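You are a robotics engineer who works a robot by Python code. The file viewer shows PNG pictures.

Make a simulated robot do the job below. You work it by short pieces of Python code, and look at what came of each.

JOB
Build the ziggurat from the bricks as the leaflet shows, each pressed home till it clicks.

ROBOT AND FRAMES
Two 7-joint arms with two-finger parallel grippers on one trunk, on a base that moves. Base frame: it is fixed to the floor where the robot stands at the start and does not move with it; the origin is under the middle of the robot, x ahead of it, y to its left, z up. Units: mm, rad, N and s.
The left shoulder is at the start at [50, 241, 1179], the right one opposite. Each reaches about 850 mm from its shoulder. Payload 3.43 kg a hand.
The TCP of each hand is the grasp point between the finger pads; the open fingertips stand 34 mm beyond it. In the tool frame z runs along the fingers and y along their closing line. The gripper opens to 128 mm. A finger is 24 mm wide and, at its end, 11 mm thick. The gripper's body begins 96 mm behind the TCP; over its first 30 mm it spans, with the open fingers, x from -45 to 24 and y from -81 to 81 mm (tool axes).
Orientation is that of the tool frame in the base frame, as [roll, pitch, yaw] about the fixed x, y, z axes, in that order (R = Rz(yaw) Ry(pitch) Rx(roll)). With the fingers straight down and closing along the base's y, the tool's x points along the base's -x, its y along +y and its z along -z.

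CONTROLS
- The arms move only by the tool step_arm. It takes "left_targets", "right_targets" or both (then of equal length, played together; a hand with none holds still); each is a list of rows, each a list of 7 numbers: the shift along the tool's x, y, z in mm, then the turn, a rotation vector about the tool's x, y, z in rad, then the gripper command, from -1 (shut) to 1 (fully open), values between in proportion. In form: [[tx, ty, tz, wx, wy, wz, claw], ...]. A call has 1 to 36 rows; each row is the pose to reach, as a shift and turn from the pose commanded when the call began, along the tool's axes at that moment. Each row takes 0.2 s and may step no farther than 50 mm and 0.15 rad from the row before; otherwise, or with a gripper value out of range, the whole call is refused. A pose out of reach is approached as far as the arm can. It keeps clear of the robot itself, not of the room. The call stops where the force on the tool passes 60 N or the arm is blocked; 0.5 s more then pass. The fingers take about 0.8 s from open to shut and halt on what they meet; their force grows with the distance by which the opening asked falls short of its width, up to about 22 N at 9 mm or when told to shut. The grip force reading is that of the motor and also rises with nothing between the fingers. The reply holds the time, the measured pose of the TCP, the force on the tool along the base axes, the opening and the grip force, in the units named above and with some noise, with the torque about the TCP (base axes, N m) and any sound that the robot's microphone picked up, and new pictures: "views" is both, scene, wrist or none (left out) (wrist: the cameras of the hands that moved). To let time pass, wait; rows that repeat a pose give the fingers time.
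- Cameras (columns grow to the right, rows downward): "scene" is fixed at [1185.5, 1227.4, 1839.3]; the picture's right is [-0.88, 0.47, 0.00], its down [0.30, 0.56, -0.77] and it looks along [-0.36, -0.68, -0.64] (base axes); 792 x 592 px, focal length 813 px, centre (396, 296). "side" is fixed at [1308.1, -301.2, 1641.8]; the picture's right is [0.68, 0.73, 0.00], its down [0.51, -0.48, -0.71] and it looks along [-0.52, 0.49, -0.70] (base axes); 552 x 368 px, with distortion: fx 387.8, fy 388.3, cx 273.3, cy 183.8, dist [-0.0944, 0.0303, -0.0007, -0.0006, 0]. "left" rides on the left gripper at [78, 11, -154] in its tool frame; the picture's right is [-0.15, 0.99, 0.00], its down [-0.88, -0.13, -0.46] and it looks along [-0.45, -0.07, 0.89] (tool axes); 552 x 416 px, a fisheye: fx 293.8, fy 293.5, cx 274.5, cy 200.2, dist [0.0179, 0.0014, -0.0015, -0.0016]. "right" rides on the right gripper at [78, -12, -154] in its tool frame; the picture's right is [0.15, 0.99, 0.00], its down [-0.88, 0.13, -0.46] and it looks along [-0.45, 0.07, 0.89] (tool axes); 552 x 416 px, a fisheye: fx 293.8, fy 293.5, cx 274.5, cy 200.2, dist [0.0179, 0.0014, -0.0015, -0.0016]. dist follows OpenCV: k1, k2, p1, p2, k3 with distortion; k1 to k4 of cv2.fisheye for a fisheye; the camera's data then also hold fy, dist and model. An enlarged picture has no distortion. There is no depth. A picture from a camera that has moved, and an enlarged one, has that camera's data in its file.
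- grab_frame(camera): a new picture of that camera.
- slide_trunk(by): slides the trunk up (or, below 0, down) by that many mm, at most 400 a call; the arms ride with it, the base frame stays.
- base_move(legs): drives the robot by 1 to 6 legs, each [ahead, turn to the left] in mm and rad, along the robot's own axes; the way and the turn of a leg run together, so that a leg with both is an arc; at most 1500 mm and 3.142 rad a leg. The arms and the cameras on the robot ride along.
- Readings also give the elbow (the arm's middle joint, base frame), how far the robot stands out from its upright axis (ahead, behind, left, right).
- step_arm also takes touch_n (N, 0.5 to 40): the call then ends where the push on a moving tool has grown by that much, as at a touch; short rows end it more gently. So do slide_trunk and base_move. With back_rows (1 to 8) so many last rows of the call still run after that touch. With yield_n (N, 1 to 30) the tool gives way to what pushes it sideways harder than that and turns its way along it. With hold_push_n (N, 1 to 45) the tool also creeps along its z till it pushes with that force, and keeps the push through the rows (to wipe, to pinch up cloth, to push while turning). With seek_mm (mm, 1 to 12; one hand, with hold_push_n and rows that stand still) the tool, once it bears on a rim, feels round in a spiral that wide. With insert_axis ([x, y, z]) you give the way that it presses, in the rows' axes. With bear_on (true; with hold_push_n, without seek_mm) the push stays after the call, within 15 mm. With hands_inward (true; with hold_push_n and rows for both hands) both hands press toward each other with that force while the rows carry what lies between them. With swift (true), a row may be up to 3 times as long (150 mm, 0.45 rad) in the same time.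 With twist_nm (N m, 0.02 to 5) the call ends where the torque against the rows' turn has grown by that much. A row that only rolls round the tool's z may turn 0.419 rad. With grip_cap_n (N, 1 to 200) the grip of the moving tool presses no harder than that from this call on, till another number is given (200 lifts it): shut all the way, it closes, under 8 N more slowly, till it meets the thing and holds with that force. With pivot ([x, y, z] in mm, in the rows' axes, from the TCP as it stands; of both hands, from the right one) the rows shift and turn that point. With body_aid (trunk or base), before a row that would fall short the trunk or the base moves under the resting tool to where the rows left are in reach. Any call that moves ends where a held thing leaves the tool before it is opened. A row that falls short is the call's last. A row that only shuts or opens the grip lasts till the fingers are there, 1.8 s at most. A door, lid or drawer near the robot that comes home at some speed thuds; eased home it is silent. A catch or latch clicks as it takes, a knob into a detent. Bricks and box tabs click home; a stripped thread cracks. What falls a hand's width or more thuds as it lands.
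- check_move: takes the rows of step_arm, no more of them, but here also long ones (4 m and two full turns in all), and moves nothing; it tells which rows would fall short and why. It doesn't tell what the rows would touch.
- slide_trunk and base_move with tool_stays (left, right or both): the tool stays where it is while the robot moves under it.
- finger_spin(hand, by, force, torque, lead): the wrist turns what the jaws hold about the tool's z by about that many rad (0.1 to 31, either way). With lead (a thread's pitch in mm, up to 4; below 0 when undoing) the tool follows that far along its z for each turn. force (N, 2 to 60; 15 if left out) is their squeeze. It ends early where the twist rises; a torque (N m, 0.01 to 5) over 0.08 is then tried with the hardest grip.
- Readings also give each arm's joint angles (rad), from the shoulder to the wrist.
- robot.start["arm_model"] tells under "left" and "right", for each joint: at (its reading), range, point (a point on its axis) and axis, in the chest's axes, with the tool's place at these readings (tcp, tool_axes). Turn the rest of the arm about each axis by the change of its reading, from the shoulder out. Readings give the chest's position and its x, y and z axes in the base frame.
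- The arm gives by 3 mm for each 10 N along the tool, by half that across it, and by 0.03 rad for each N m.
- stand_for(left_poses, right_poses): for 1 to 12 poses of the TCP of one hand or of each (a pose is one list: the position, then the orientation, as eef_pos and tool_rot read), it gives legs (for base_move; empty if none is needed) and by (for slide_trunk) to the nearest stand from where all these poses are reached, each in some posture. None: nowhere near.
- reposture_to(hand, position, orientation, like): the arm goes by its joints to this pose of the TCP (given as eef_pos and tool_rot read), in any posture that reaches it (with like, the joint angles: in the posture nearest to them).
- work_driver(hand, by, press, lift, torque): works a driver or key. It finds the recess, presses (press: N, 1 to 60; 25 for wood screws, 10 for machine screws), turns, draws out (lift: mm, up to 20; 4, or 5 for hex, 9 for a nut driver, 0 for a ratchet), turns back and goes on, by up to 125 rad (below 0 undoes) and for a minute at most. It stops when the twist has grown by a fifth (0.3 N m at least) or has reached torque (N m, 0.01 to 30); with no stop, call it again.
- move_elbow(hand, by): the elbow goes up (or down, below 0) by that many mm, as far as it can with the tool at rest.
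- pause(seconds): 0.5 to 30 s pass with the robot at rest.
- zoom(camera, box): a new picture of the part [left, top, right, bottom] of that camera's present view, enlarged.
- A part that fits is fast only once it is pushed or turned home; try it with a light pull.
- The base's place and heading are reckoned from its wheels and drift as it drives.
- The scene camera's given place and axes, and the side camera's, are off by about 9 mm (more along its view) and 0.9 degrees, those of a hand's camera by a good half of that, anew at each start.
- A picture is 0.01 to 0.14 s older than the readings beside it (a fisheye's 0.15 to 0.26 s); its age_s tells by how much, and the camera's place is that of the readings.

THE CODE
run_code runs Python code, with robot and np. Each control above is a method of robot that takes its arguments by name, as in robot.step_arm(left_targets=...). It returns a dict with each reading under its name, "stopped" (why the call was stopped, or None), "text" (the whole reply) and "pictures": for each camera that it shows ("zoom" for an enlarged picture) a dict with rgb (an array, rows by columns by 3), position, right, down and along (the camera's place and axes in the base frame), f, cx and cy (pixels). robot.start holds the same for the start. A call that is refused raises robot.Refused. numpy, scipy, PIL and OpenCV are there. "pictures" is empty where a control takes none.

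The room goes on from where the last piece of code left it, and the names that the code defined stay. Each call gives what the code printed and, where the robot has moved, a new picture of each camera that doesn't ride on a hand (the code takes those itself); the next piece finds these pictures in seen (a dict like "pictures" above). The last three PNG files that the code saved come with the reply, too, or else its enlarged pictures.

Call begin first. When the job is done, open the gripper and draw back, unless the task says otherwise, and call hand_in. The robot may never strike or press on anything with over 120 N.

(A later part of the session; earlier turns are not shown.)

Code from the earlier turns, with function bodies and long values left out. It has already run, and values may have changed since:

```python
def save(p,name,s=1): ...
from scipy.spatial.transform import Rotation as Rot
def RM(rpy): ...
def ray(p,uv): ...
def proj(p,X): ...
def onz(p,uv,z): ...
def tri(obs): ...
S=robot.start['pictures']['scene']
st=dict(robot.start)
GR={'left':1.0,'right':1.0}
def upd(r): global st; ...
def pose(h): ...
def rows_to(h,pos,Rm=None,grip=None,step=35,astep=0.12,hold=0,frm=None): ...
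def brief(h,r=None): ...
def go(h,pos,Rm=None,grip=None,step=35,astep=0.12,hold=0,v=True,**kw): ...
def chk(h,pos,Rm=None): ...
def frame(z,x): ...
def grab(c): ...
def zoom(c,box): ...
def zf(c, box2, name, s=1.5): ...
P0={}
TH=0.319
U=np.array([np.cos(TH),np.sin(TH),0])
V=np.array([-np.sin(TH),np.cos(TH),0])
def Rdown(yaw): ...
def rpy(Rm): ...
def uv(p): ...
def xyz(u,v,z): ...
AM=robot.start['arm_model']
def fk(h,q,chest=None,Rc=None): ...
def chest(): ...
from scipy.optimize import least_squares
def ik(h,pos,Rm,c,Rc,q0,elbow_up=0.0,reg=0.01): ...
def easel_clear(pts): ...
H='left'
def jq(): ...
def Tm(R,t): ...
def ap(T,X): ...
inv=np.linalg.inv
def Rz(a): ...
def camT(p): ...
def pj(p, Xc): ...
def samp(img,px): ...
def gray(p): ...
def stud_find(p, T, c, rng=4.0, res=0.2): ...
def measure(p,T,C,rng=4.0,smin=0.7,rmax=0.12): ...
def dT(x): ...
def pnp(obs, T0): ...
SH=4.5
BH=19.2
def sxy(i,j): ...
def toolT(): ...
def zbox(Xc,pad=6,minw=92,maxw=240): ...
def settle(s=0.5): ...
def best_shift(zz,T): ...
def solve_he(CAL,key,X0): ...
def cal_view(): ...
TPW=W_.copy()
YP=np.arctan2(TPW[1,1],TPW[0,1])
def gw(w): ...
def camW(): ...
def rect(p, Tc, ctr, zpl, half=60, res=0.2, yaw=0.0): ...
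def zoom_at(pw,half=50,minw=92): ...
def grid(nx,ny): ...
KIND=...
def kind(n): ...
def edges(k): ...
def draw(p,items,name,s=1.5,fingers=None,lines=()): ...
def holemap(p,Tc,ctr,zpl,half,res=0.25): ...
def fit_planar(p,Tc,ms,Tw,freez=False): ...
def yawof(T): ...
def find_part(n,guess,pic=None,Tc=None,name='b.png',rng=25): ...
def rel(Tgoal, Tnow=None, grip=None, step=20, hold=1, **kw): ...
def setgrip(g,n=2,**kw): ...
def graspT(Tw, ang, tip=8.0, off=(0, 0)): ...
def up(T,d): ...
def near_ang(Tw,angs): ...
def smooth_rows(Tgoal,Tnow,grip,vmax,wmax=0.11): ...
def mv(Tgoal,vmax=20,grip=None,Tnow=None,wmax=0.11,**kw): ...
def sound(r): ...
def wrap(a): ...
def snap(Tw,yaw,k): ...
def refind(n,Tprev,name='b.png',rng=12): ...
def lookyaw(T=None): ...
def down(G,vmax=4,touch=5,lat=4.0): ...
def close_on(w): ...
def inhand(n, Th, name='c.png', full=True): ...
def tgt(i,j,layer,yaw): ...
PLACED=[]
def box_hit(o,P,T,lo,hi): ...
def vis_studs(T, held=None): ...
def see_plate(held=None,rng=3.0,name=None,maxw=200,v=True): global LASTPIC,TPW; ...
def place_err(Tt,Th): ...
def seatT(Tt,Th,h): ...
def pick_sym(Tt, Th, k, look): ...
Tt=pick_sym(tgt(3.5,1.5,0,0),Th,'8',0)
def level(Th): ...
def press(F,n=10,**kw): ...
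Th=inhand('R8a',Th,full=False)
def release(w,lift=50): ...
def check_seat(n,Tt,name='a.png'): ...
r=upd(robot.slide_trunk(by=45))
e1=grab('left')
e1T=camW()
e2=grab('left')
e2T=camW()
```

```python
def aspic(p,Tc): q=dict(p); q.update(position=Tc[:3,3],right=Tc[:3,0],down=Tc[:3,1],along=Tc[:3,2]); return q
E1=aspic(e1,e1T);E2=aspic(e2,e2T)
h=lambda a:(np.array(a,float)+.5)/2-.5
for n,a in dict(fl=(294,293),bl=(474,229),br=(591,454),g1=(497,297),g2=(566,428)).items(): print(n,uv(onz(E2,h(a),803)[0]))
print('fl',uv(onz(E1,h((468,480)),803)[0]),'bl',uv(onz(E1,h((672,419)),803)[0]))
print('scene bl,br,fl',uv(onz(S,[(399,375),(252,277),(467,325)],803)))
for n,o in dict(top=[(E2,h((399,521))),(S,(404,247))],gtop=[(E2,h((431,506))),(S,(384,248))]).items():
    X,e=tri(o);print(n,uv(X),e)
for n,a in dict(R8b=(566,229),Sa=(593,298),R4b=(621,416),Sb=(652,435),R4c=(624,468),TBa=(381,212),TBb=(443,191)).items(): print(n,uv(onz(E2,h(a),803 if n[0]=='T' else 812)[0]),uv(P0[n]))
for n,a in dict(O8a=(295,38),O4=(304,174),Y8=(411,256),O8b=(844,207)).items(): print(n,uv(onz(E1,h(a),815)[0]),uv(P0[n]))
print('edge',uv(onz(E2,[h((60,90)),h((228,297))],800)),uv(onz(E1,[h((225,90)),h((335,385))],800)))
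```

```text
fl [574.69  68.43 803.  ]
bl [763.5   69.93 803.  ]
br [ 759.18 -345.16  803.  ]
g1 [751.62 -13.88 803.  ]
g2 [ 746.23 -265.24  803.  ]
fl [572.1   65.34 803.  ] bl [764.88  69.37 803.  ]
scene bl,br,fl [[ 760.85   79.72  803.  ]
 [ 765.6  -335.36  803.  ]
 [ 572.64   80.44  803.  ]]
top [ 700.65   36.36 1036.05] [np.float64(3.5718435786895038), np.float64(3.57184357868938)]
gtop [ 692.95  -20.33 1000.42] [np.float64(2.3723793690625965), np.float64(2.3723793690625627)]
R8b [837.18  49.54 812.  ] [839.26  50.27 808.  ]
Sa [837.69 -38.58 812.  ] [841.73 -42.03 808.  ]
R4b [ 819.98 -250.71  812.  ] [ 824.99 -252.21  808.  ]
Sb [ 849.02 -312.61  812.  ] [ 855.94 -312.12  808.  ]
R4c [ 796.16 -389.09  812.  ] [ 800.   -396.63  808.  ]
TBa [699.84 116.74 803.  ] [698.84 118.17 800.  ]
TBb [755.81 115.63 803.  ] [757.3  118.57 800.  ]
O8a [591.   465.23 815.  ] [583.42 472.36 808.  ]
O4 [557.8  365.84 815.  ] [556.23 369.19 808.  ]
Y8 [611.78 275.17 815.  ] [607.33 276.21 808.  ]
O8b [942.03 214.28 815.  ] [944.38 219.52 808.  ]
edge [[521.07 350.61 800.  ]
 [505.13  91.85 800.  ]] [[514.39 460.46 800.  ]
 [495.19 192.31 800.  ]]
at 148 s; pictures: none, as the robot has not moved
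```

```python
_E=[[573+147*a,v,800+262*a] for a in np.linspace(0,1,26) for v in np.linspace(-350,72,36)]
for v in(-16,-265):
    for a in np.linspace(0,1,18):
        for b in np.linspace(0,1,12): _E.append([(573+118*a)*(1-b)+(752-61*a)*b,v,800+205*a])
_E=np.array(_E); EAS_P=ap(inv(TPW),np.array([xyz(*e) for e in _E]))   # kept in the plate frame, so it follows odometry drift
TPW0=TPW.copy()
def flat(T): return Tm(Rz(yawof(T)),[T[0,3],T[1,3],806.5])
EAS_P=ap(inv(flat(TPW)),np.array([xyz(*e) for e in _E]))
DRIFT=np.eye(4)
EAS0=np.array([xyz(*e) for e in _E])
def EAS(): return ap(DRIFT,EAS0)
def seg_d(P,a,b):
    t=np.clip((P-a)@(b-a)/((b-a)@(b-a)),0,1); return np.linalg.norm(P-a-t[:,None]*(b-a),axis=1).min()
def box_d(P,lo,hi): return np.linalg.norm(np.maximum(np.maximum(np.array(lo)-P,P-np.array(hi)),0),axis=1).min()
def hand_clear(T,w=50):
    E=EAS(); P=ap(inv(T),E)
    return dict(fing=box_d(P,[-13,-w/2-19,-96],[13,w/2+19,42]),body=box_d(P,[-46,-84,-175],[28,84,-96]),cam=box_d(P,[20,-15,-205],[110,42,-125]),wrist=seg_d(P,np.array([0,0,-240.]),np.array([0,0,-175.]))-60)
def arm_clear(q=None,c=None,w=None):
    q=st['left_joint angles'] if q is None else q; c=c or chest()
    t,Rt,pts,_=fk('left',q,*c); E=EAS()
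    d=dict(upper=seg_d(E,pts[1],pts[3])-65,fore=seg_d(E,pts[3],pts[5])-55); d.update(hand_clear(Tm(Rt,t),w or st['left_gripper_width']))
    return {k:round(float(v)) for k,v in d.items()}
def ikmin(T,q0,c=None):
    c=c or chest(); q=np.array(q0,float); lo,hi=np.array(AM['left']['range']).T
    for it in range(30):
        t,Rt,pts,axs=fk('left',q,*c); e=np.r_[T[:3,3]-t,300*Rot.from_matrix(T[:3,:3]@Rt.T).as_rotvec()]
        if np.linalg.norm(e)<0.3: break
        J=np.concatenate([np.cross(axs,t-pts),300*axs],1).T
        J=J*(~(((q<=lo+.051)&(J.T@e<0))|((q>=hi-.051)&(J.T@e>0))))
        dq=J.T@np.linalg.solve(J@J.T+100*np.eye(6),e); dq*=min(1,0.2/abs(dq).max()); q=np.clip(q+dq,lo+.05,hi-.05)
    return q,np.linalg.norm(e)
def interp(A,B,s):
    E=inv(A)@B; return A@Tm(Rot.from_rotvec(Rot.from_matrix(E[:3,:3]).as_rotvec()*s).as_matrix(),E[:3,3]*s)
def sim(path,q0=None,c=None,w=50,T0=None):
    q=np.array(st['left_joint angles'] if q0 is None else q0); c=c or chest()
    t,Rt,_,_=fk('left',q,*c); A=Tm(Rt,t); worst={}; emax=0
    for B in path:
        n=int(max(2,np.linalg.norm(B[:3,3]-A[:3,3])/30,np.linalg.norm(Rot.from_matrix(A[:3,:3].T@B[:3,:3]).as_rotvec())/0.2))
        for s in np.linspace(0,1,n+1)[1:]:
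            q,e=ikmin(interp(A,B,s),q,c); emax=max(emax,e)
            for k,v in arm_clear(q,c,w).items(): worst[k]=min(worst.get(k,999),v)
        A=B
    return q,round(emax,1),worst,uv(fk('left',q,*c)[2][3]).round()
def shifted(dv):
    c,Rc=chest(); return (c+dv*V,Rc)
print(arm_clear())
c0=chest()
qs,e,wst,el=sim([Tm(Rdown(YP-np.pi/2),xyz(860,300,1120))]);print(qs,e,wst,el)
for n,ahead in [('R8b',220),('Sa',200),('R8c',200),('R4b',200),('Sb',200),('B4',120),('R4c',200),('R8d',200),('R4d',250),('TW',250),('SL',250),('Sc',250)]:
    u_,v_,_=uv(P0[n]); c=shifted(v_+ahead-569)
    print(n,*sim([Tm(Rdown(TH-np.pi/2),xyz(u_,v_,1120)),Tm(Rdown(TH-np.pi/2),xyz(u_,v_,842))],qs,c))
```

```text
{'upper': 502, 'fore': 344, 'fing': 160, 'body': 238, 'cam': 308, 'wrist': 285}
[ 0.16  1.88 -0.18  1.18  1.86 -1.68 -0.6 ] 0.0 {'upper': 485, 'fore': 343, 'fing': 201, 'body': 248, 'cam': 325, 'wrist': 294} [ 720.  564. 1319.]
R8b [ 0.55  1.7  -1.21  1.4   1.83 -0.95 -0.36] 0.0 {'upper': 209, 'fore': 57, 'fing': 69, 'body': 35, 'cam': 104, 'wrist': 59} [ 734.  275. 1247.]
Sa [ 0.64  1.75 -1.34  1.43  1.86 -0.92 -0.39] 0.2 {'upper': 152, 'fore': 57, 'fing': 48, 'body': 38, 'cam': 107, 'wrist': 62} [ 733.  174. 1256.]
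R8c [ 0.61  1.7  -1.31  1.29  1.92 -0.95 -0.51] 0.1 {'upper': 118, 'fore': 72, 'fing': 102, 'body': 68, 'cam': 137, 'wrist': 92} [ 734.   45. 1246.]
R4b [ 0.64  1.76 -1.34  1.51  1.82 -0.9  -0.32] 0.2 {'upper': 131, 'fore': 46, 'fing': 29, 'body': 21, 'cam': 90, 'wrist': 45} [ 732.  -32. 1261.]
Sb [ 0.63  1.73 -1.33  1.37  1.89 -0.93 -0.45] 0.1 {'upper': 123, 'fore': 65, 'fing': 69, 'body': 52, 'cam': 121, 'wrist': 76} [ 733. -100. 1252.]
B4 [ 0.82  1.65 -1.68  0.85  2.27 -1.01 -1.01] 0.1 {'upper': 101, 'fore': 92, 'fing': 113, 'body': 159, 'cam': 228, 'wrist': 183} [ 735.  -92. 1228.]
R4c [ 0.63  1.79 -1.34  1.61  1.76 -0.88 -0.21] 0.1 {'upper': 136, 'fore': 29, 'fing': 49, 'body': 19, 'cam': 65, 'wrist': 33} [ 731. -173. 1266.]
R8d [ 0.55  1.81 -1.26  1.97  1.5  -0.85  0.22] 0.2 {'upper': 145, 'fore': 0, 'fing': 48, 'body': 33, 'cam': 0, 'wrist': 1} [ 730. -187. 1276.]
R4d [ 0.21  1.61 -0.76  2.05  1.33 -1.07  0.52] 0.1 {'upper': 100, 'fore': 34, 'fing': 41, 'body': 26, 'cam': 4, 'wrist': 24} [ 734. -169. 1227.]
TW [ 0.2   1.61 -0.75  2.05  1.33 -1.07  0.53] 0.1 {'upper': 100, 'fore': 39, 'fing': 97, 'body': 82, 'cam': 5, 'wrist': 68} [ 734. -225. 1227.]
SL [-0.13  1.36 -0.3   2.17  1.15 -1.34  0.66] 0.1 {'upper': 27, 'fore': 26, 'fing': 107, 'body': 92, 'cam': 56, 'wrist': 107} [ 726. -230. 1153.]
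Sc [-0.91  1.89  0.23  2.19  1.29 -0.89  0.9 ] 0.2 {'upper': 132, 'fore': 84, 'fing': 44, 'body': 33, 'cam': 65, 'wrist': 79} [ 717. -250. 1272.]
at 148 s; pictures: none, as the robot has not moved
```

```python
def base_uv(): x,y,a=st['robot x, y, heading']; return uv(ap(inv(DRIFT),np.array([x,y,0.])))[:2], wrap(a-yawof(DRIFT)-(TH-np.pi/2))
def drive_to(v,u=186.):
    (u0,v0),a=base_uv(); d=v0-v
    if abs(d)<5: return
    # aim so that the robot ends on the line u, then straighten up
    want=np.clip((u-u0)/d,-0.03,0.03) if abs(d)>150 and abs(u-u0)>6 else 0.
    legs=[]
    if abs(want-a)>0.012: legs.append([0,float(want-a)])
    legs.append([float(d),0])
    if abs(want)>0.012 and len(legs)>1: legs.append([0,float(-want)])
    r=upd(robot.base_move(legs=legs)); sound(r); print('base',base_uv(),r['stopped']); assert not r['stopped']
def W_(u,v,z): return ap(DRIFT,xyz(u,v,z))
mv(Tm(Rdown(YP-np.pi/2),xyz(860,330,1120)),25); jq(); print(arm_clear())
drive_to(320); settle(); brief(H); print(arm_clear())
setgrip(1.0,4); settle()
MAP={}
for n in ['R8b','Sa']:
    MAP[n]=find_part(n,P0[n],name=n+'.png')
save(grab('left'),'a.png',2)
```

```text
q [0.321, 1.998, -0.468, 1.267, 1.991, -1.587, -0.637] elbow [ 709.  589. 1345.] chest [-20.7, 645.8, 1225.6]
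{'upper': 510, 'fore': 362, 'fing': 269, 'body': 280, 'cam': 360, 'wrist': 316}
base (array([182.73, 316.35]), np.float64(-0.007203673205103289)) None
left t 152.7 pos [810.1, 293.6, 1120.6] rot [-3.14, 0.0, 1.714] F [0.0, -0.7, -0.4] w 70.6 gf 0.0 stopped: None
{'upper': 270, 'fore': 252, 'fing': 86, 'body': 164, 'cam': 225, 'wrist': 213}
R8b studs 8 / 8 pos [784.07 302.38 800.  ] uv [839.34  41.22] yaw 2.3529 rms 0.027 | free z 799.25 0.01
Sa studs 2 / 2 pos [813.75 212.78 800.  ] uv [839.43 -53.16] yaw 1.8625 rms 0.012 | free z 799.06 0.0
at 155 s; pictures: scene, side, R8b.png, Sa.png, a.png
```

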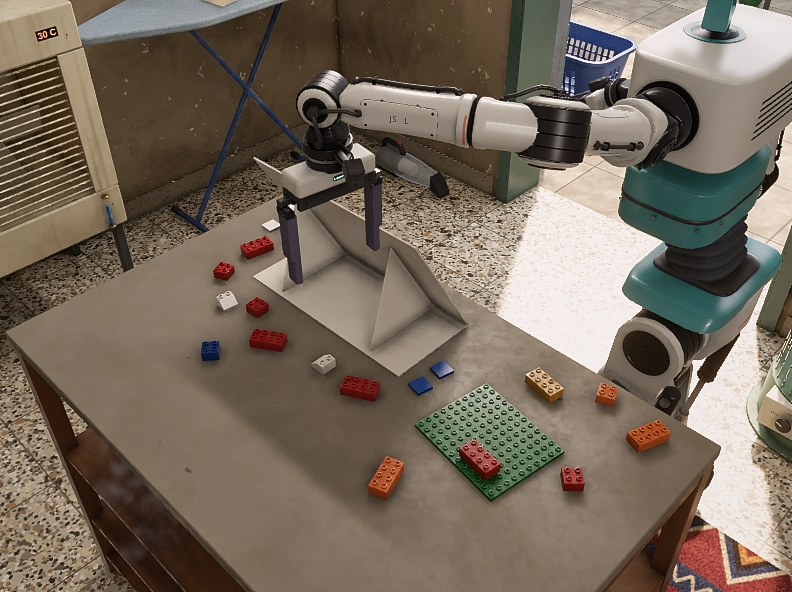

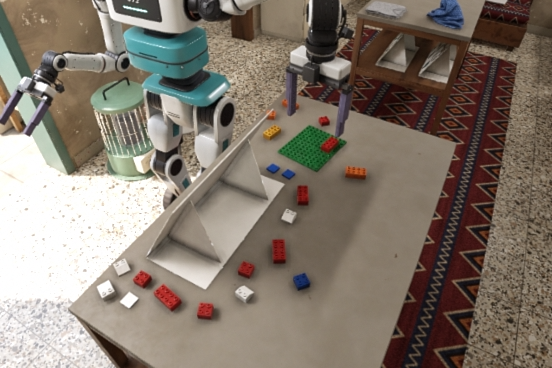

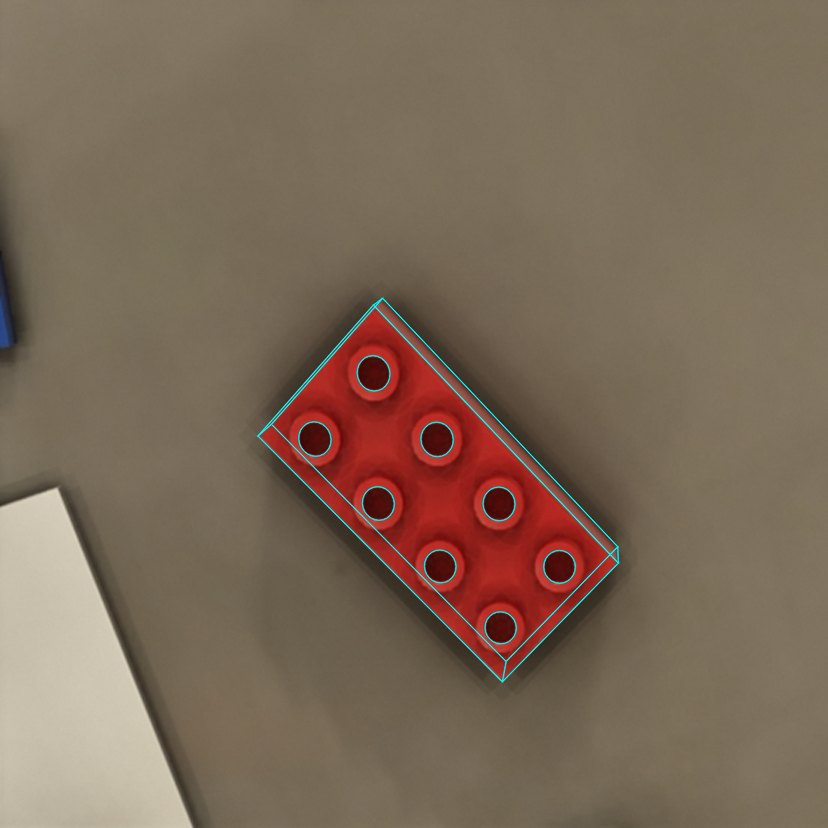

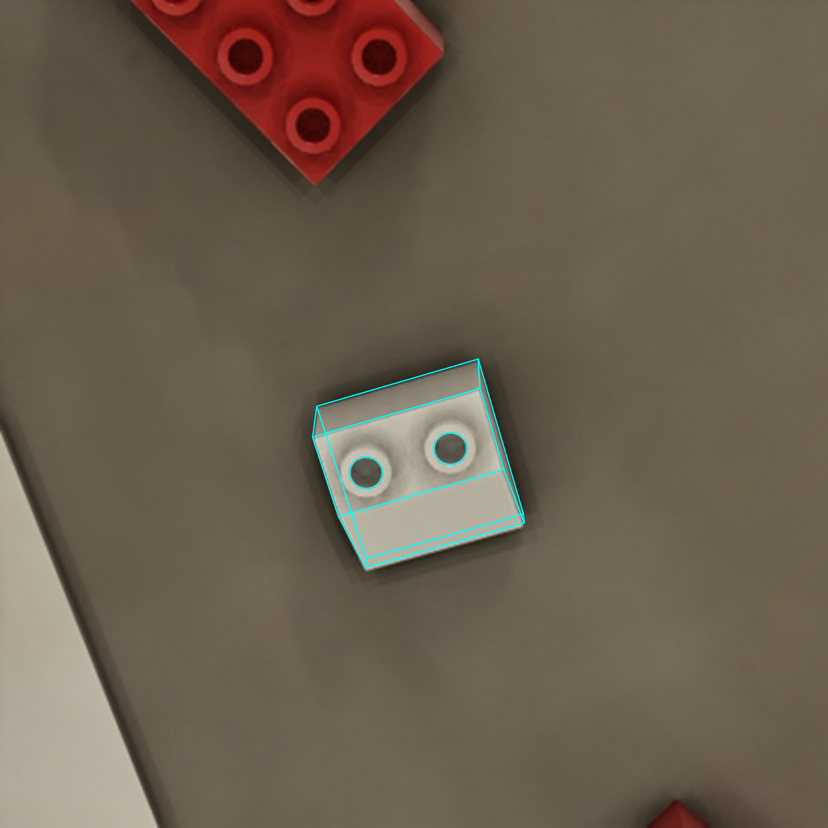

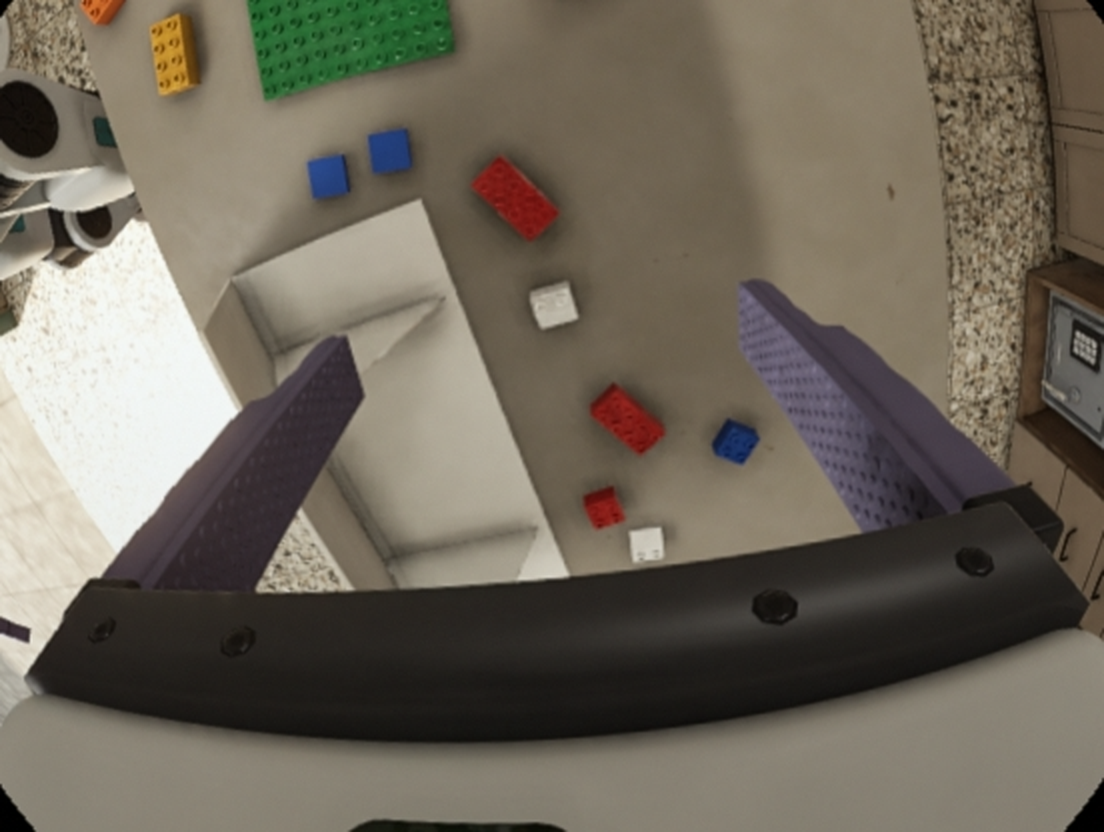

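```python
def reg_plate(held=None,rng=40,name=None):
    global TPW,DRIFT
    Tc=camW(); T=inv(Tc)@TPW
    cs=np.array([[a*(96+20),b*(80+20),SH] for a in(-1,-.5,0,.5,1) for b in(-1,0,1)])
    pic=zoom('left',zbox(ap(T,cs),pad=2,maxw=260))
    Hs,sc,im=holemap(pic,Tc,TPW[:3,3],TPW[2,3]+SH,150,res=0.33)
    C=vis_studs(T,held); C=C[C[:,2]<6]; Cw=ap(TPW,C)[:,:2]
    d=(Hs[:,None]-Cw[None]).reshape(-1,2); d=d[np.linalg.norm(d,axis=1)<rng]
    votes=np.array([np.sum(np.linalg.norm(d-x,axis=1)<3.0) for x in d]); b=d[np.argmax(votes)]; b=d[np.linalg.norm(d-b,axis=1)<3].mean(0)
    second=votes[np.linalg.norm(d-b,axis=1)>8].max()
    print('register: shift',b,'votes',votes.max(),'next',second,'of',len(C),'holes',len(Hs)); assert votes.max()>=second+3
    TPW=TPW.copy(); TPW[:2,3]+=b
    T=see_plate(held,rng=4,name=name); DRIFT=flat(TPW)@inv(flat(TPW0)); return T
TPW[:3,3]+=2*U-8.3*V
try: reg_plate(name='a.png')
except Exception as ex: print('ERR',repr(ex))
print(DRIFT,base_uv())
def to_map(T): return inv(DRIFT)@T
MAPT={n:to_map(T) for n,T in MAP.items()}
print({n:uv(T[:3,3]) for n,T in MAPT.items()})
def options(Tw,angs,tip=8.,off=(0,0),w=52):
    for a in angs:
        G=graspT(Tw,a,tip,off); print('ang %.2f look %.2f'%(a,wrap(lookyaw(G)-TH)),*sim([Tm(G[:3,:3],[*G[:2,3],pose(H)[0][2]]),G],w=w))
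options(MAP['R8b'],[0,np.pi])
```

```text
register: shift [-3.32 20.29] votes 33 next 33 of 33 holes 49
ERR AssertionError()
[[1. 0. 0. 0.]
 [0. 1. 0. 0.]
 [0. 0. 1. 0.]
 [0. 0. 0. 1.]] (array([182.8 , 315.91]), np.float64(-0.007203673205103289))
{'R8b': array([839.34,  41.22, 800.  ]), 'Sa': array([839.43, -53.16, 800.  ])}
ang 0.00 look 2.03 [ 1.83  1.74 -2.26  1.43  1.57 -1.13 -2.95] 8.7 {'upper': 199, 'fore': 47, 'fing': 56, 'body': 19, 'cam': 85, 'wrist': 52} [ 733.  295. 1204.]
ang 3.14 look -1.11 [ 0.32  1.71 -1.02  1.39  1.88 -0.92  0.1 ] 0.0 {'upper': 203, 'fore': 57, 'fing': 59, 'body': 32, 'cam': 78, 'wrist': 59} [ 734.  261. 1254.]
at 155 s; pictures: 242_zoom.png
```

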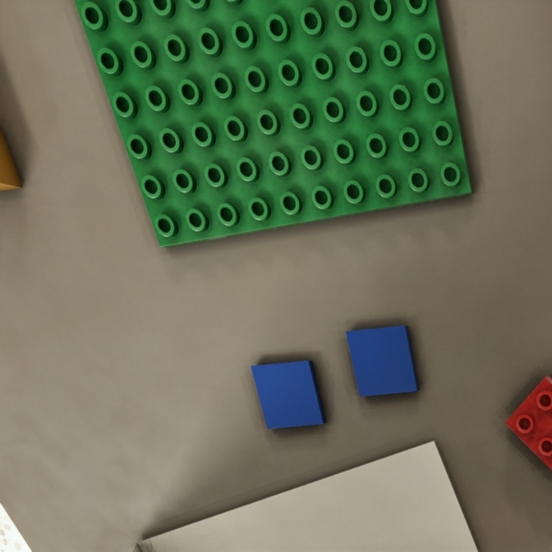

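```python
def reg_plate(held=None,rng=40,name=None):
    global TPW,DRIFT
    Tc=camW(); T=inv(Tc)@TPW
    cs=np.array([[a*(96+20),b*(80+20),SH] for a in(-1,-.5,0,.5,1) for b in(-1,0,1)])
    pic=zoom('left',zbox(ap(T,cs),pad=2,maxw=260))
    Hs,sc,im=holemap(pic,Tc,TPW[:3,3],TPW[2,3]+SH,150,res=0.33)
    C=vis_studs(T,held); C=C[C[:,2]<6]; Cw=ap(TPW,C)[:,:2]
    d=(Hs[:,None]-Cw[None]).reshape(-1,2); d=d[np.linalg.norm(d,axis=1)<20]
    votes=np.array([np.sum(np.linalg.norm(d-x,axis=1)<3.0) for x in d]); b=d[np.argmax(votes)]; b=d[np.linalg.norm(d-b,axis=1)<3].mean(0)
    res=[]
    for i in range(-2,3):
        for j in range(-2,3):
            s=b+(TPW[:3,:3]@[16*i,16*j,0])[:2]
            if np.linalg.norm(s)>rng: continue
            Tn=TPW.copy();Tn[:2,3]+=s; C=vis_studs(inv(Tc)@Tn,held); C=C[C[:,2]<6]; q=pj(pic,ap(inv(Tc)@Tn,C))
            ins=(q.min(1)>12)&(q.max(1)<540)
            m=np.linalg.norm(ap(Tn,C)[:,None,:2]-Hs[None],axis=2).min(1)<3.0
            res.append((int(m.sum()-(ins&~m).sum()),s))
    res.sort(key=lambda x:-x[0]); print('register: shift',res[0][1],'score',res[0][0],'next',res[1][0],'holes',len(Hs)); assert res[0][0]>=res[1][0]+3
    TPW=TPW.copy(); TPW[:2,3]+=res[0][1]
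    T=see_plate(held,rng=4,name=name); DRIFT=flat(TPW)@inv(flat(TPW0)); return T
reg_plate()
print(DRIFT,base_uv())
MAPT={n:to_map(T) for n,T in MAP.items()}
print({n:uv(T[:3,3]) for n,T in MAPT.items()})
def safe_mv(G,vmax=20,seg=70,margin=12,**kw):
    # straight move in pieces; each piece is first tried on the model
    A=toolT(); n=int(max(1,np.ceil(np.linalg.norm(G[:3,3]-A[:3,3])/seg),np.ceil(np.linalg.norm(Rot.from_matrix(A[:3,:3].T@G[:3,:3]).as_rotvec())/0.8)))
    w=st['left_gripper_width']
    q,e,wst,el=sim([G],w=w); assert e<4 and min(wst.values())>=margin,('plan',e,wst)
    if min(wst.values())>90: n=1
    for i in range(1,n+1):
        B=interp(A,G,i/n)
        if i>1:
            q,e,wst,el=sim([B],w=w); assert e<4 and min(wst.values())>=margin,('piece',e,wst)
        r=mv(B,vmax,**kw); assert not r['stopped']
    return r
def pick(n,Tw,ang,tip=8.,off=(0,0),w=32,opening=None,margin=12,lift=60):
    setgrip(gw(opening or w+18),4)
    G=graspT(Tw,ang,tip,off)
    safe_mv(Tm(G[:3,:3],[*G[:2,3],pose(H)[0][2]]),25,margin=margin)
    safe_mv(up(G,60),15,margin=margin); settle(); print(arm_clear())
    Tw=refind(n,Tw,name=None); G=graspT(Tw,ang,tip,off)
    down(up(G,24),6,lat=8); settle()
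    Tw=refind(n,Tw,name=None); G=graspT(Tw,ang,tip,off)
    down(G); settle(); Tw=refind(n,Tw,name='b.png'); Th=inv(toolT())@Tw; print('before closing',Th[:3,3],arm_clear()); jq()
    close_on(w); assert abs(st['left_gripper_width']-(w-1.4))<1.5
    r=mv(up(toolT(),lift),10); settle(); Th=inhand(n,level(Th),full=False)
    return Th
Th=pick('R8b',MAP['R8b'],np.pi)
```

```text
register: shift [-1.06  4.49] score 31 next 24 holes 49
plate: 30/30 studs (0 out) rms 0.013 shift [-0.15  0.05 -1.29] dyaw -0.0050 tilt [0.0003, 0.0007]
[[ 1.    0.01  0.    0.94]
 [-0.01  1.    0.    0.63]
 [ 0.    0.    1.    0.  ]
 [ 0.    0.    0.    1.  ]] (array([180.12, 316.52]), np.float64(-0.002189650087652595))
{'R8b': array([838.03,  45.13, 800.  ]), 'Sa': array([838.6 , -49.26, 800.  ])}
{'upper': 237, 'fore': 87, 'fing': 76, 'body': 32, 'cam': 79, 'wrist': 61}
R8b studs 8 / 8 pos [782.67 302.39 800.  ] uv [838.02  41.68] yaw -0.7885 rms 0.081 | free z 798.66 0.004
R8b studs 8 / 8 pos [782.86 301.04 800.  ] uv [837.77  40.33] yaw -0.7904 rms 0.043 | free z 800.56 0.019
R8b studs 8 / 8 pos [783.91 301.01 800.  ] uv [838.77  39.98] yaw -0.7903 rms 0.073 | free z 800.84 0.029
before closing [-0.76  1.04 41.9 ] {'upper': 207, 'fore': 54, 'fing': 59, 'body': 47, 'cam': 78, 'wrist': 56}
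q [0.328, 1.714, -1.028, 1.405, 1.873, -0.92, 0.105] elbow [ 737.  262. 1254.] chest [75.4, 358.2, 1225.3]
left t 174.4 pos [782.6, 301.8, 841.7] rot [-3.141, 0.002, 2.35] F [0.6, -0.3, 0.1] w 30.4 gf 21.5 stopped: None
inhand 8 studs pos [-0.76  0.5  41.34] yaw 0.0030 rms 0.042 | 6dof pos [-0.97  0.39 41.6 ] tilt [0.0044, 0.0038] rms 0.040
at 177 s; pictures: scene, side, b.png, c.png
```

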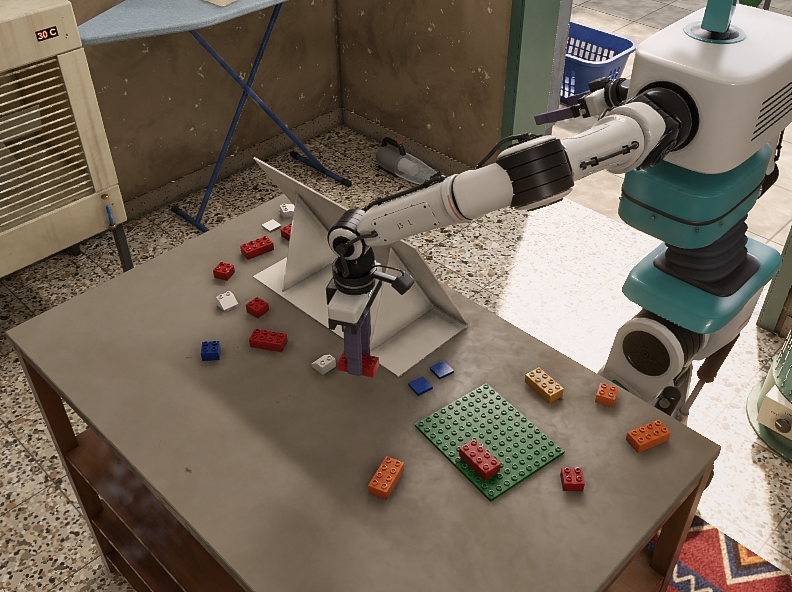

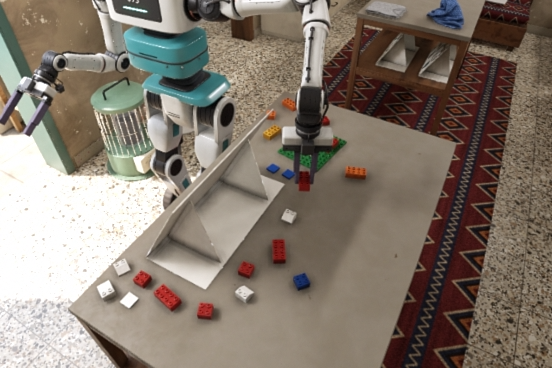

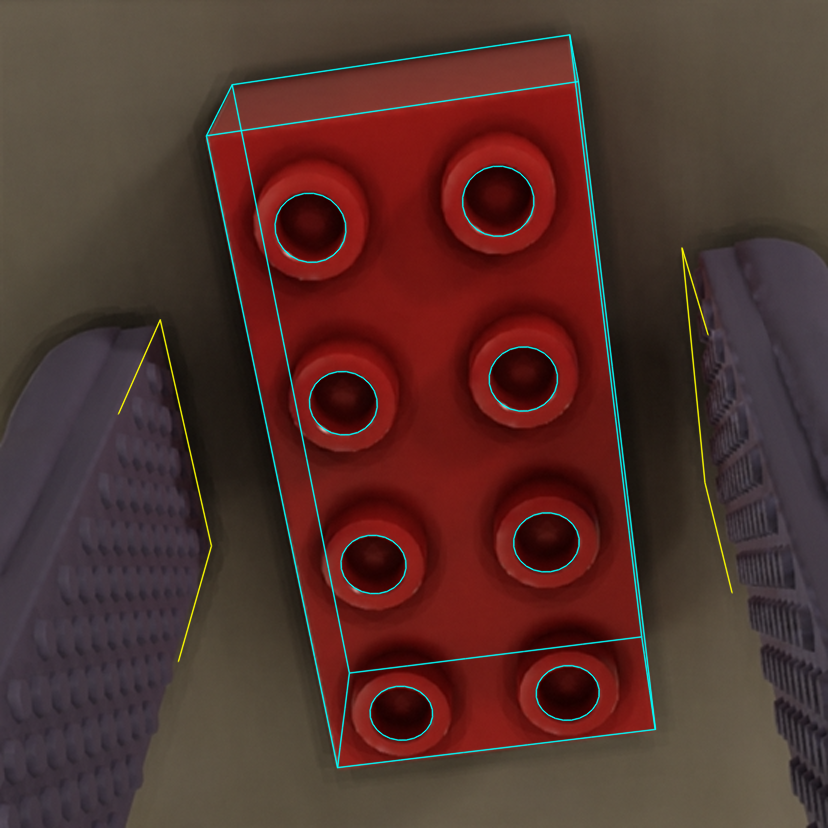

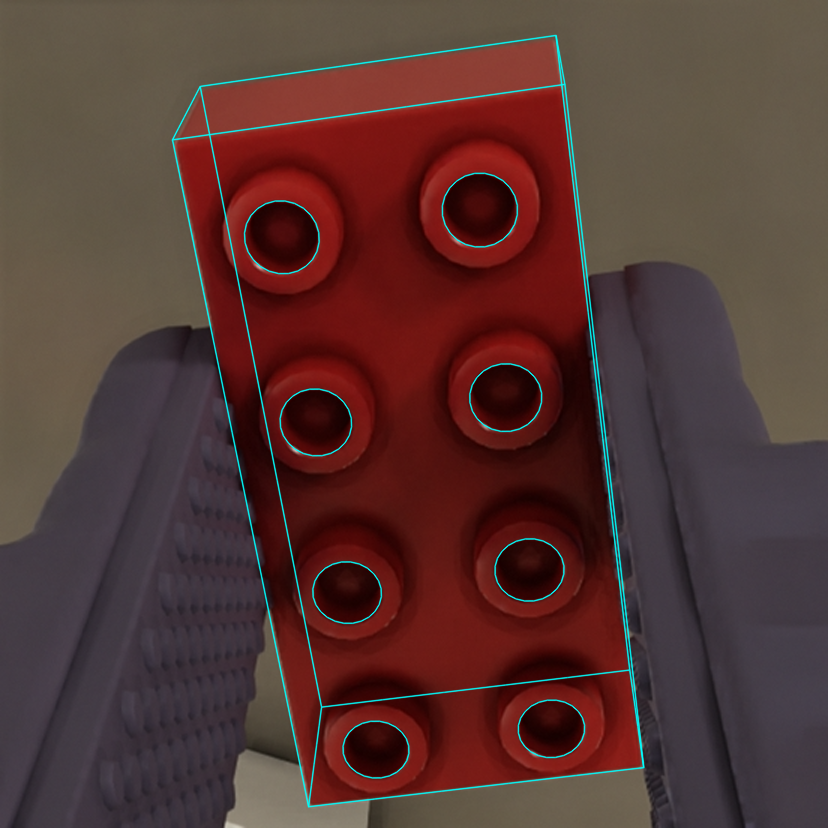

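```python
BUILD_V=600.
def transit(look=None,u=860.,ahead=240.,z=1120.):
    T=toolT(); safe_mv(Tm(T[:3,:3],[*T[:2,3],z]),25,margin=5)
    (u0,v0),a=base_uv(); look=YP-np.pi/2 if look is None else look
    safe_mv(Tm(Rdown(look),W_(u,v0-50-ahead,z)),30,margin=5)
def to_plate(held=None,look=None,z=985):
    drive_to(BUILD_V); look=lookyaw() if look is None else look
    Rm=Rdown(look); safe_mv(Tm(Rm,np.r_[TPW[:2,3],z]-Rm[:,0]*35),30); settle(); reg_plate(held); print('base',base_uv())
def shiftp(T,b): T=T.copy();T[:2,3]+=b;return T
def approach(n,Tt,Th,bias=(0,0),clear=0.,tol=0.3):
    # clear: height of the highest neighbour (studs included) above this seat
    k=kind(n); b=np.array(bias,float)
    G=seatT(shiftp(Tt,b),Th,clear+35); T=toolT()
    safe_mv(Tm(G[:3,:3],[*G[:2,3],max(T[2,3],G[2,3])]),20); safe_mv(G,15); settle(); see_plate((k,Th),v=False)
    hs=[clear+8,7.5] if clear>4.5 else [14,7.5]
    for i,h in enumerate(hs):
        down(seatT(shiftp(Tt,b),Th,h),5 if i==0 else 3,touch=4); settle(); see_plate((k,Th),rng=2.5,v=False)
        if i==0: Th=inhand(n,Th,full=False,name=None)
        E=place_err(shiftp(Tt,b),Th)
        for it in range(3):
            if np.linalg.norm(E[:2,3])<(0.6 if i==0 else 0.8) and abs(yawof(E))<0.008: break
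            down(seatT(shiftp(Tt,b),Th,h),1,touch=4); settle(); see_plate((k,Th),rng=2.5,v=False); E=place_err(shiftp(Tt,b),Th)
    for it in range(4):
        r=mv(seatT(Tt,Th,6.0),1,touch_n=4); settle(); see_plate((k,Th),rng=2.5,v=False); E=place_err(Tt,Th)
        if np.linalg.norm(E[:2,3])<tol and abs(yawof(E))<0.006: break
    r=mv(seatT(Tt,Th,1.0),1,touch_n=4); r=settle(); see_plate((k,Th),rng=2.5,name='a.png'); Th=inhand(n,Th,full=False); E=place_err(Tt,Th); print('F',r['left_mean force']); jq()
    return Th,E
def seat(n,Tt,Th,F=30,rows=10):
    k=kind(n); r=press(F,rows); ok='click' in r['text']
    r=settle(); see_plate((k,Th),rng=2.5,v=False); Th=inhand(n,Th,full=False); E=place_err(Tt,Th)
    return ok,Th,E
n='R8b'
transit(); to_plate(('8',Th))
Tt=pick_sym(tgt(7.5,1.5,0,0),Th,'8',0)
Th,E=approach(n,Tt,Th,bias=(1.5,0),clear=BH+SH)
```

```text
base (array([181.5 , 602.47]), np.float64(-0.0031896500876524847)) None
register: shift [-1.46 -0.96] score 84 next 78 holes 105
plate: 92/92 studs (0 out) rms 0.031 shift [-0.13  0.14  2.38] dyaw -0.0042 tilt [-0.0006, -0.0025]
base (array([181.74, 600.89]), np.float64(0.000967086689494856))
inhand 8 studs pos [-0.72  0.53 41.09] yaw 0.0032 rms 0.042 | 6dof pos [-1.07  0.55 41.52] tilt [0.0076, -0.0023] rms 0.037
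part vs seat: xyz [-0.02  0.68 32.38] yaw -0.0001 tilt [-0.004, -0.0007]
part vs seat: xyz [ 1.1  -0.16 31.32] yaw -0.0000 tilt [-0.0041, -0.0009]
part vs seat: xyz [-0.35 -0.67 32.12] yaw -0.0007 tilt [0.0027, 0.0017]
part vs seat: xyz [ 0.29  0.2  32.03] yaw -0.0004 tilt [0.003, 0.0014]
part vs seat: xyz [-0.32  0.08  7.64] yaw -0.0011 tilt [-0.0018, -0.0047]
part vs seat: xyz [-0.1   0.02  5.85] yaw 0.0074 tilt [0.0034, 0.0021]
part vs seat: xyz [-0.1   0.03  5.76] yaw -0.0014 tilt [-0.0089, 0.0004]
   >> stopped in row 6 (left hand): the force on the tool changed by as much as was asked; the commanded pose now lies on the row's line, as far along as the tool got
left t 208.5 pos [694.9, 475.5, 850.6] rot [3.141, 0.003, 1.71] F [-0.2, -0.7, 0.0] w 30.4 gf 21.2 stopped: stopped in row 6 (left hand): the force on the tool changed by as much as was asked; the commanded pose now lies on the row's line, as far along as the tool got
plate: 60/81 studs (0 out) rms 0.022 shift [-0.42 -1.13 -0.64] dyaw -0.0004 tilt [0.0014, 0.0011]
inhand 8 studs pos [-0.7   0.54 41.02] yaw 0.0030 rms 0.042 | 6dof pos [-1.07  0.55 41.46] tilt [0.0081, -0.0022] rms 0.037
part vs seat: xyz [ 0.06 -0.1   3.89] yaw -0.0008 tilt [0.0021, 0.0021]
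F [0.28, -0.1, -0.18]
q [-0.963, 1.829, 0.253, 1.265, 1.998, -0.946, -0.456] elbow [ 721.  469. 1254.] chest [-12.5, 631.8, 1222.6]
at 209 s; pictures: scene, side, a.png, c.png
```

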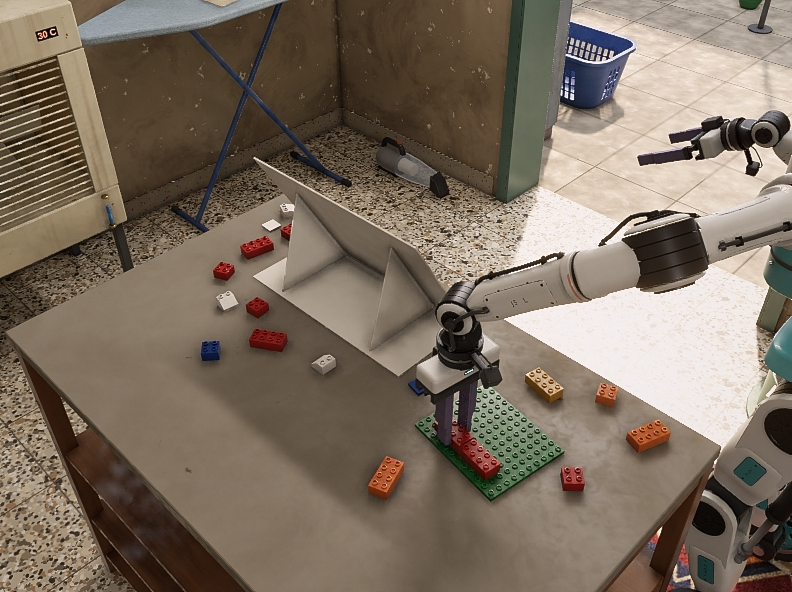

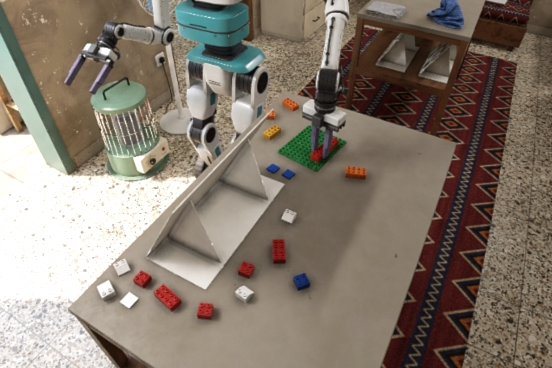

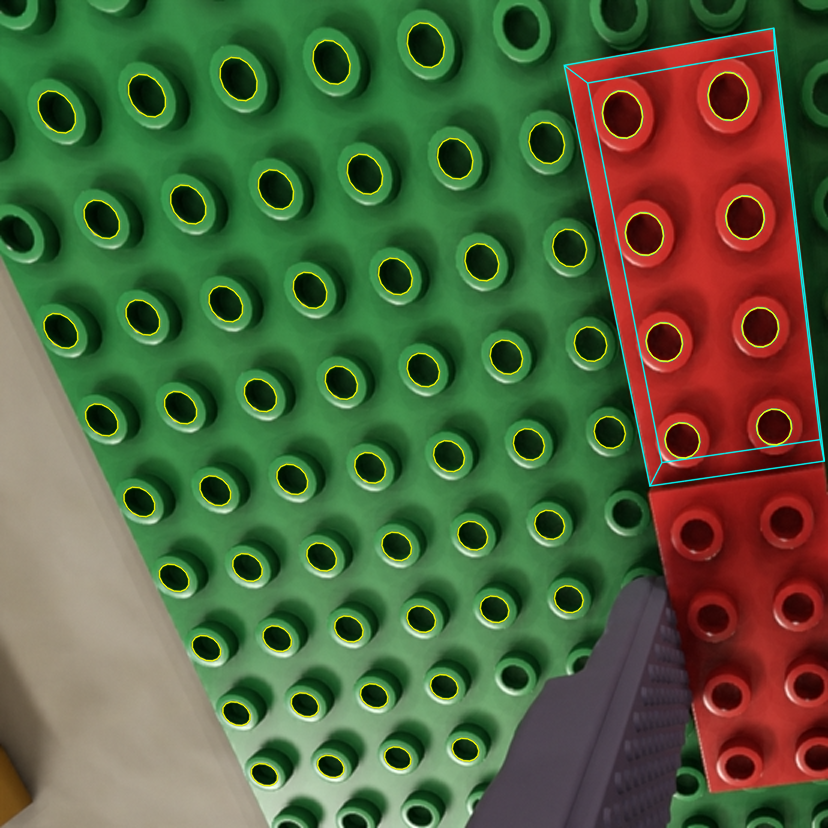

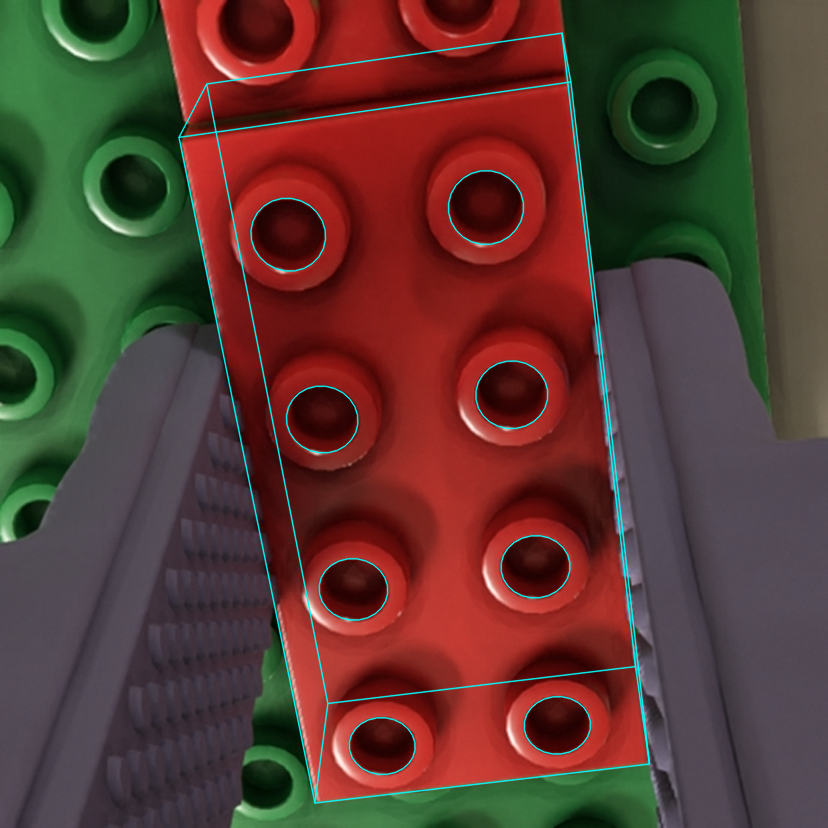

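```python
def finish(n,Tt,w=32):
    release(w); PLACED.append((n,kind(n),Tt)); setgrip(gw(w+38),3); settle(); check_seat(n,Tt)
ok,Th,E=seat(n,Tt,Th,F=29)
if ok and abs(E[2,3])<0.8: finish(n,Tt)
```

```text
>> heard: click
left t 211.1 pos [695.1, 474.5, 844.6] rot [3.135, 0.0, 1.709] F [0.4, 7.3, 29.1] w 30.4 gf 21.4 stopped: None
mean [-0.96, 5.63, 22.4] tq [0.25, 0.12, 0.01]
inhand 8 studs pos [-0.01  0.62 38.54] yaw 0.0020 rms 0.043 | 6dof pos [-0.44  0.49 39.06] tilt [0.0093, 0.0039] rms 0.035
part vs seat: xyz [ 0.11 -0.24  0.52] yaw -0.0008 tilt [-0.0004, 0.0068]
unloaded [-0.35, 0.81, 4.32]
left t 217.4 pos [694.9, 474.2, 845.0] rot [-3.141, 0.001, 1.709] F [0.0, 0.4, 2.2] w 41.2 gf 0.0 stopped: None
plate: 95/99 studs (0 out) rms 0.036 shift [ 0.57 -1.78  1.36] dyaw -0.0014 tilt [0.0004, 0.0007]
seat R8b 8 studs: offset [-0.07  0.    0.02] yaw -0.0004 rms 0.007 stud heights [0.17 0.18 0.22 0.19 0.27 0.25 0.29 0.21]
at 223 s; pictures: scene, side, c.png, a.png
```

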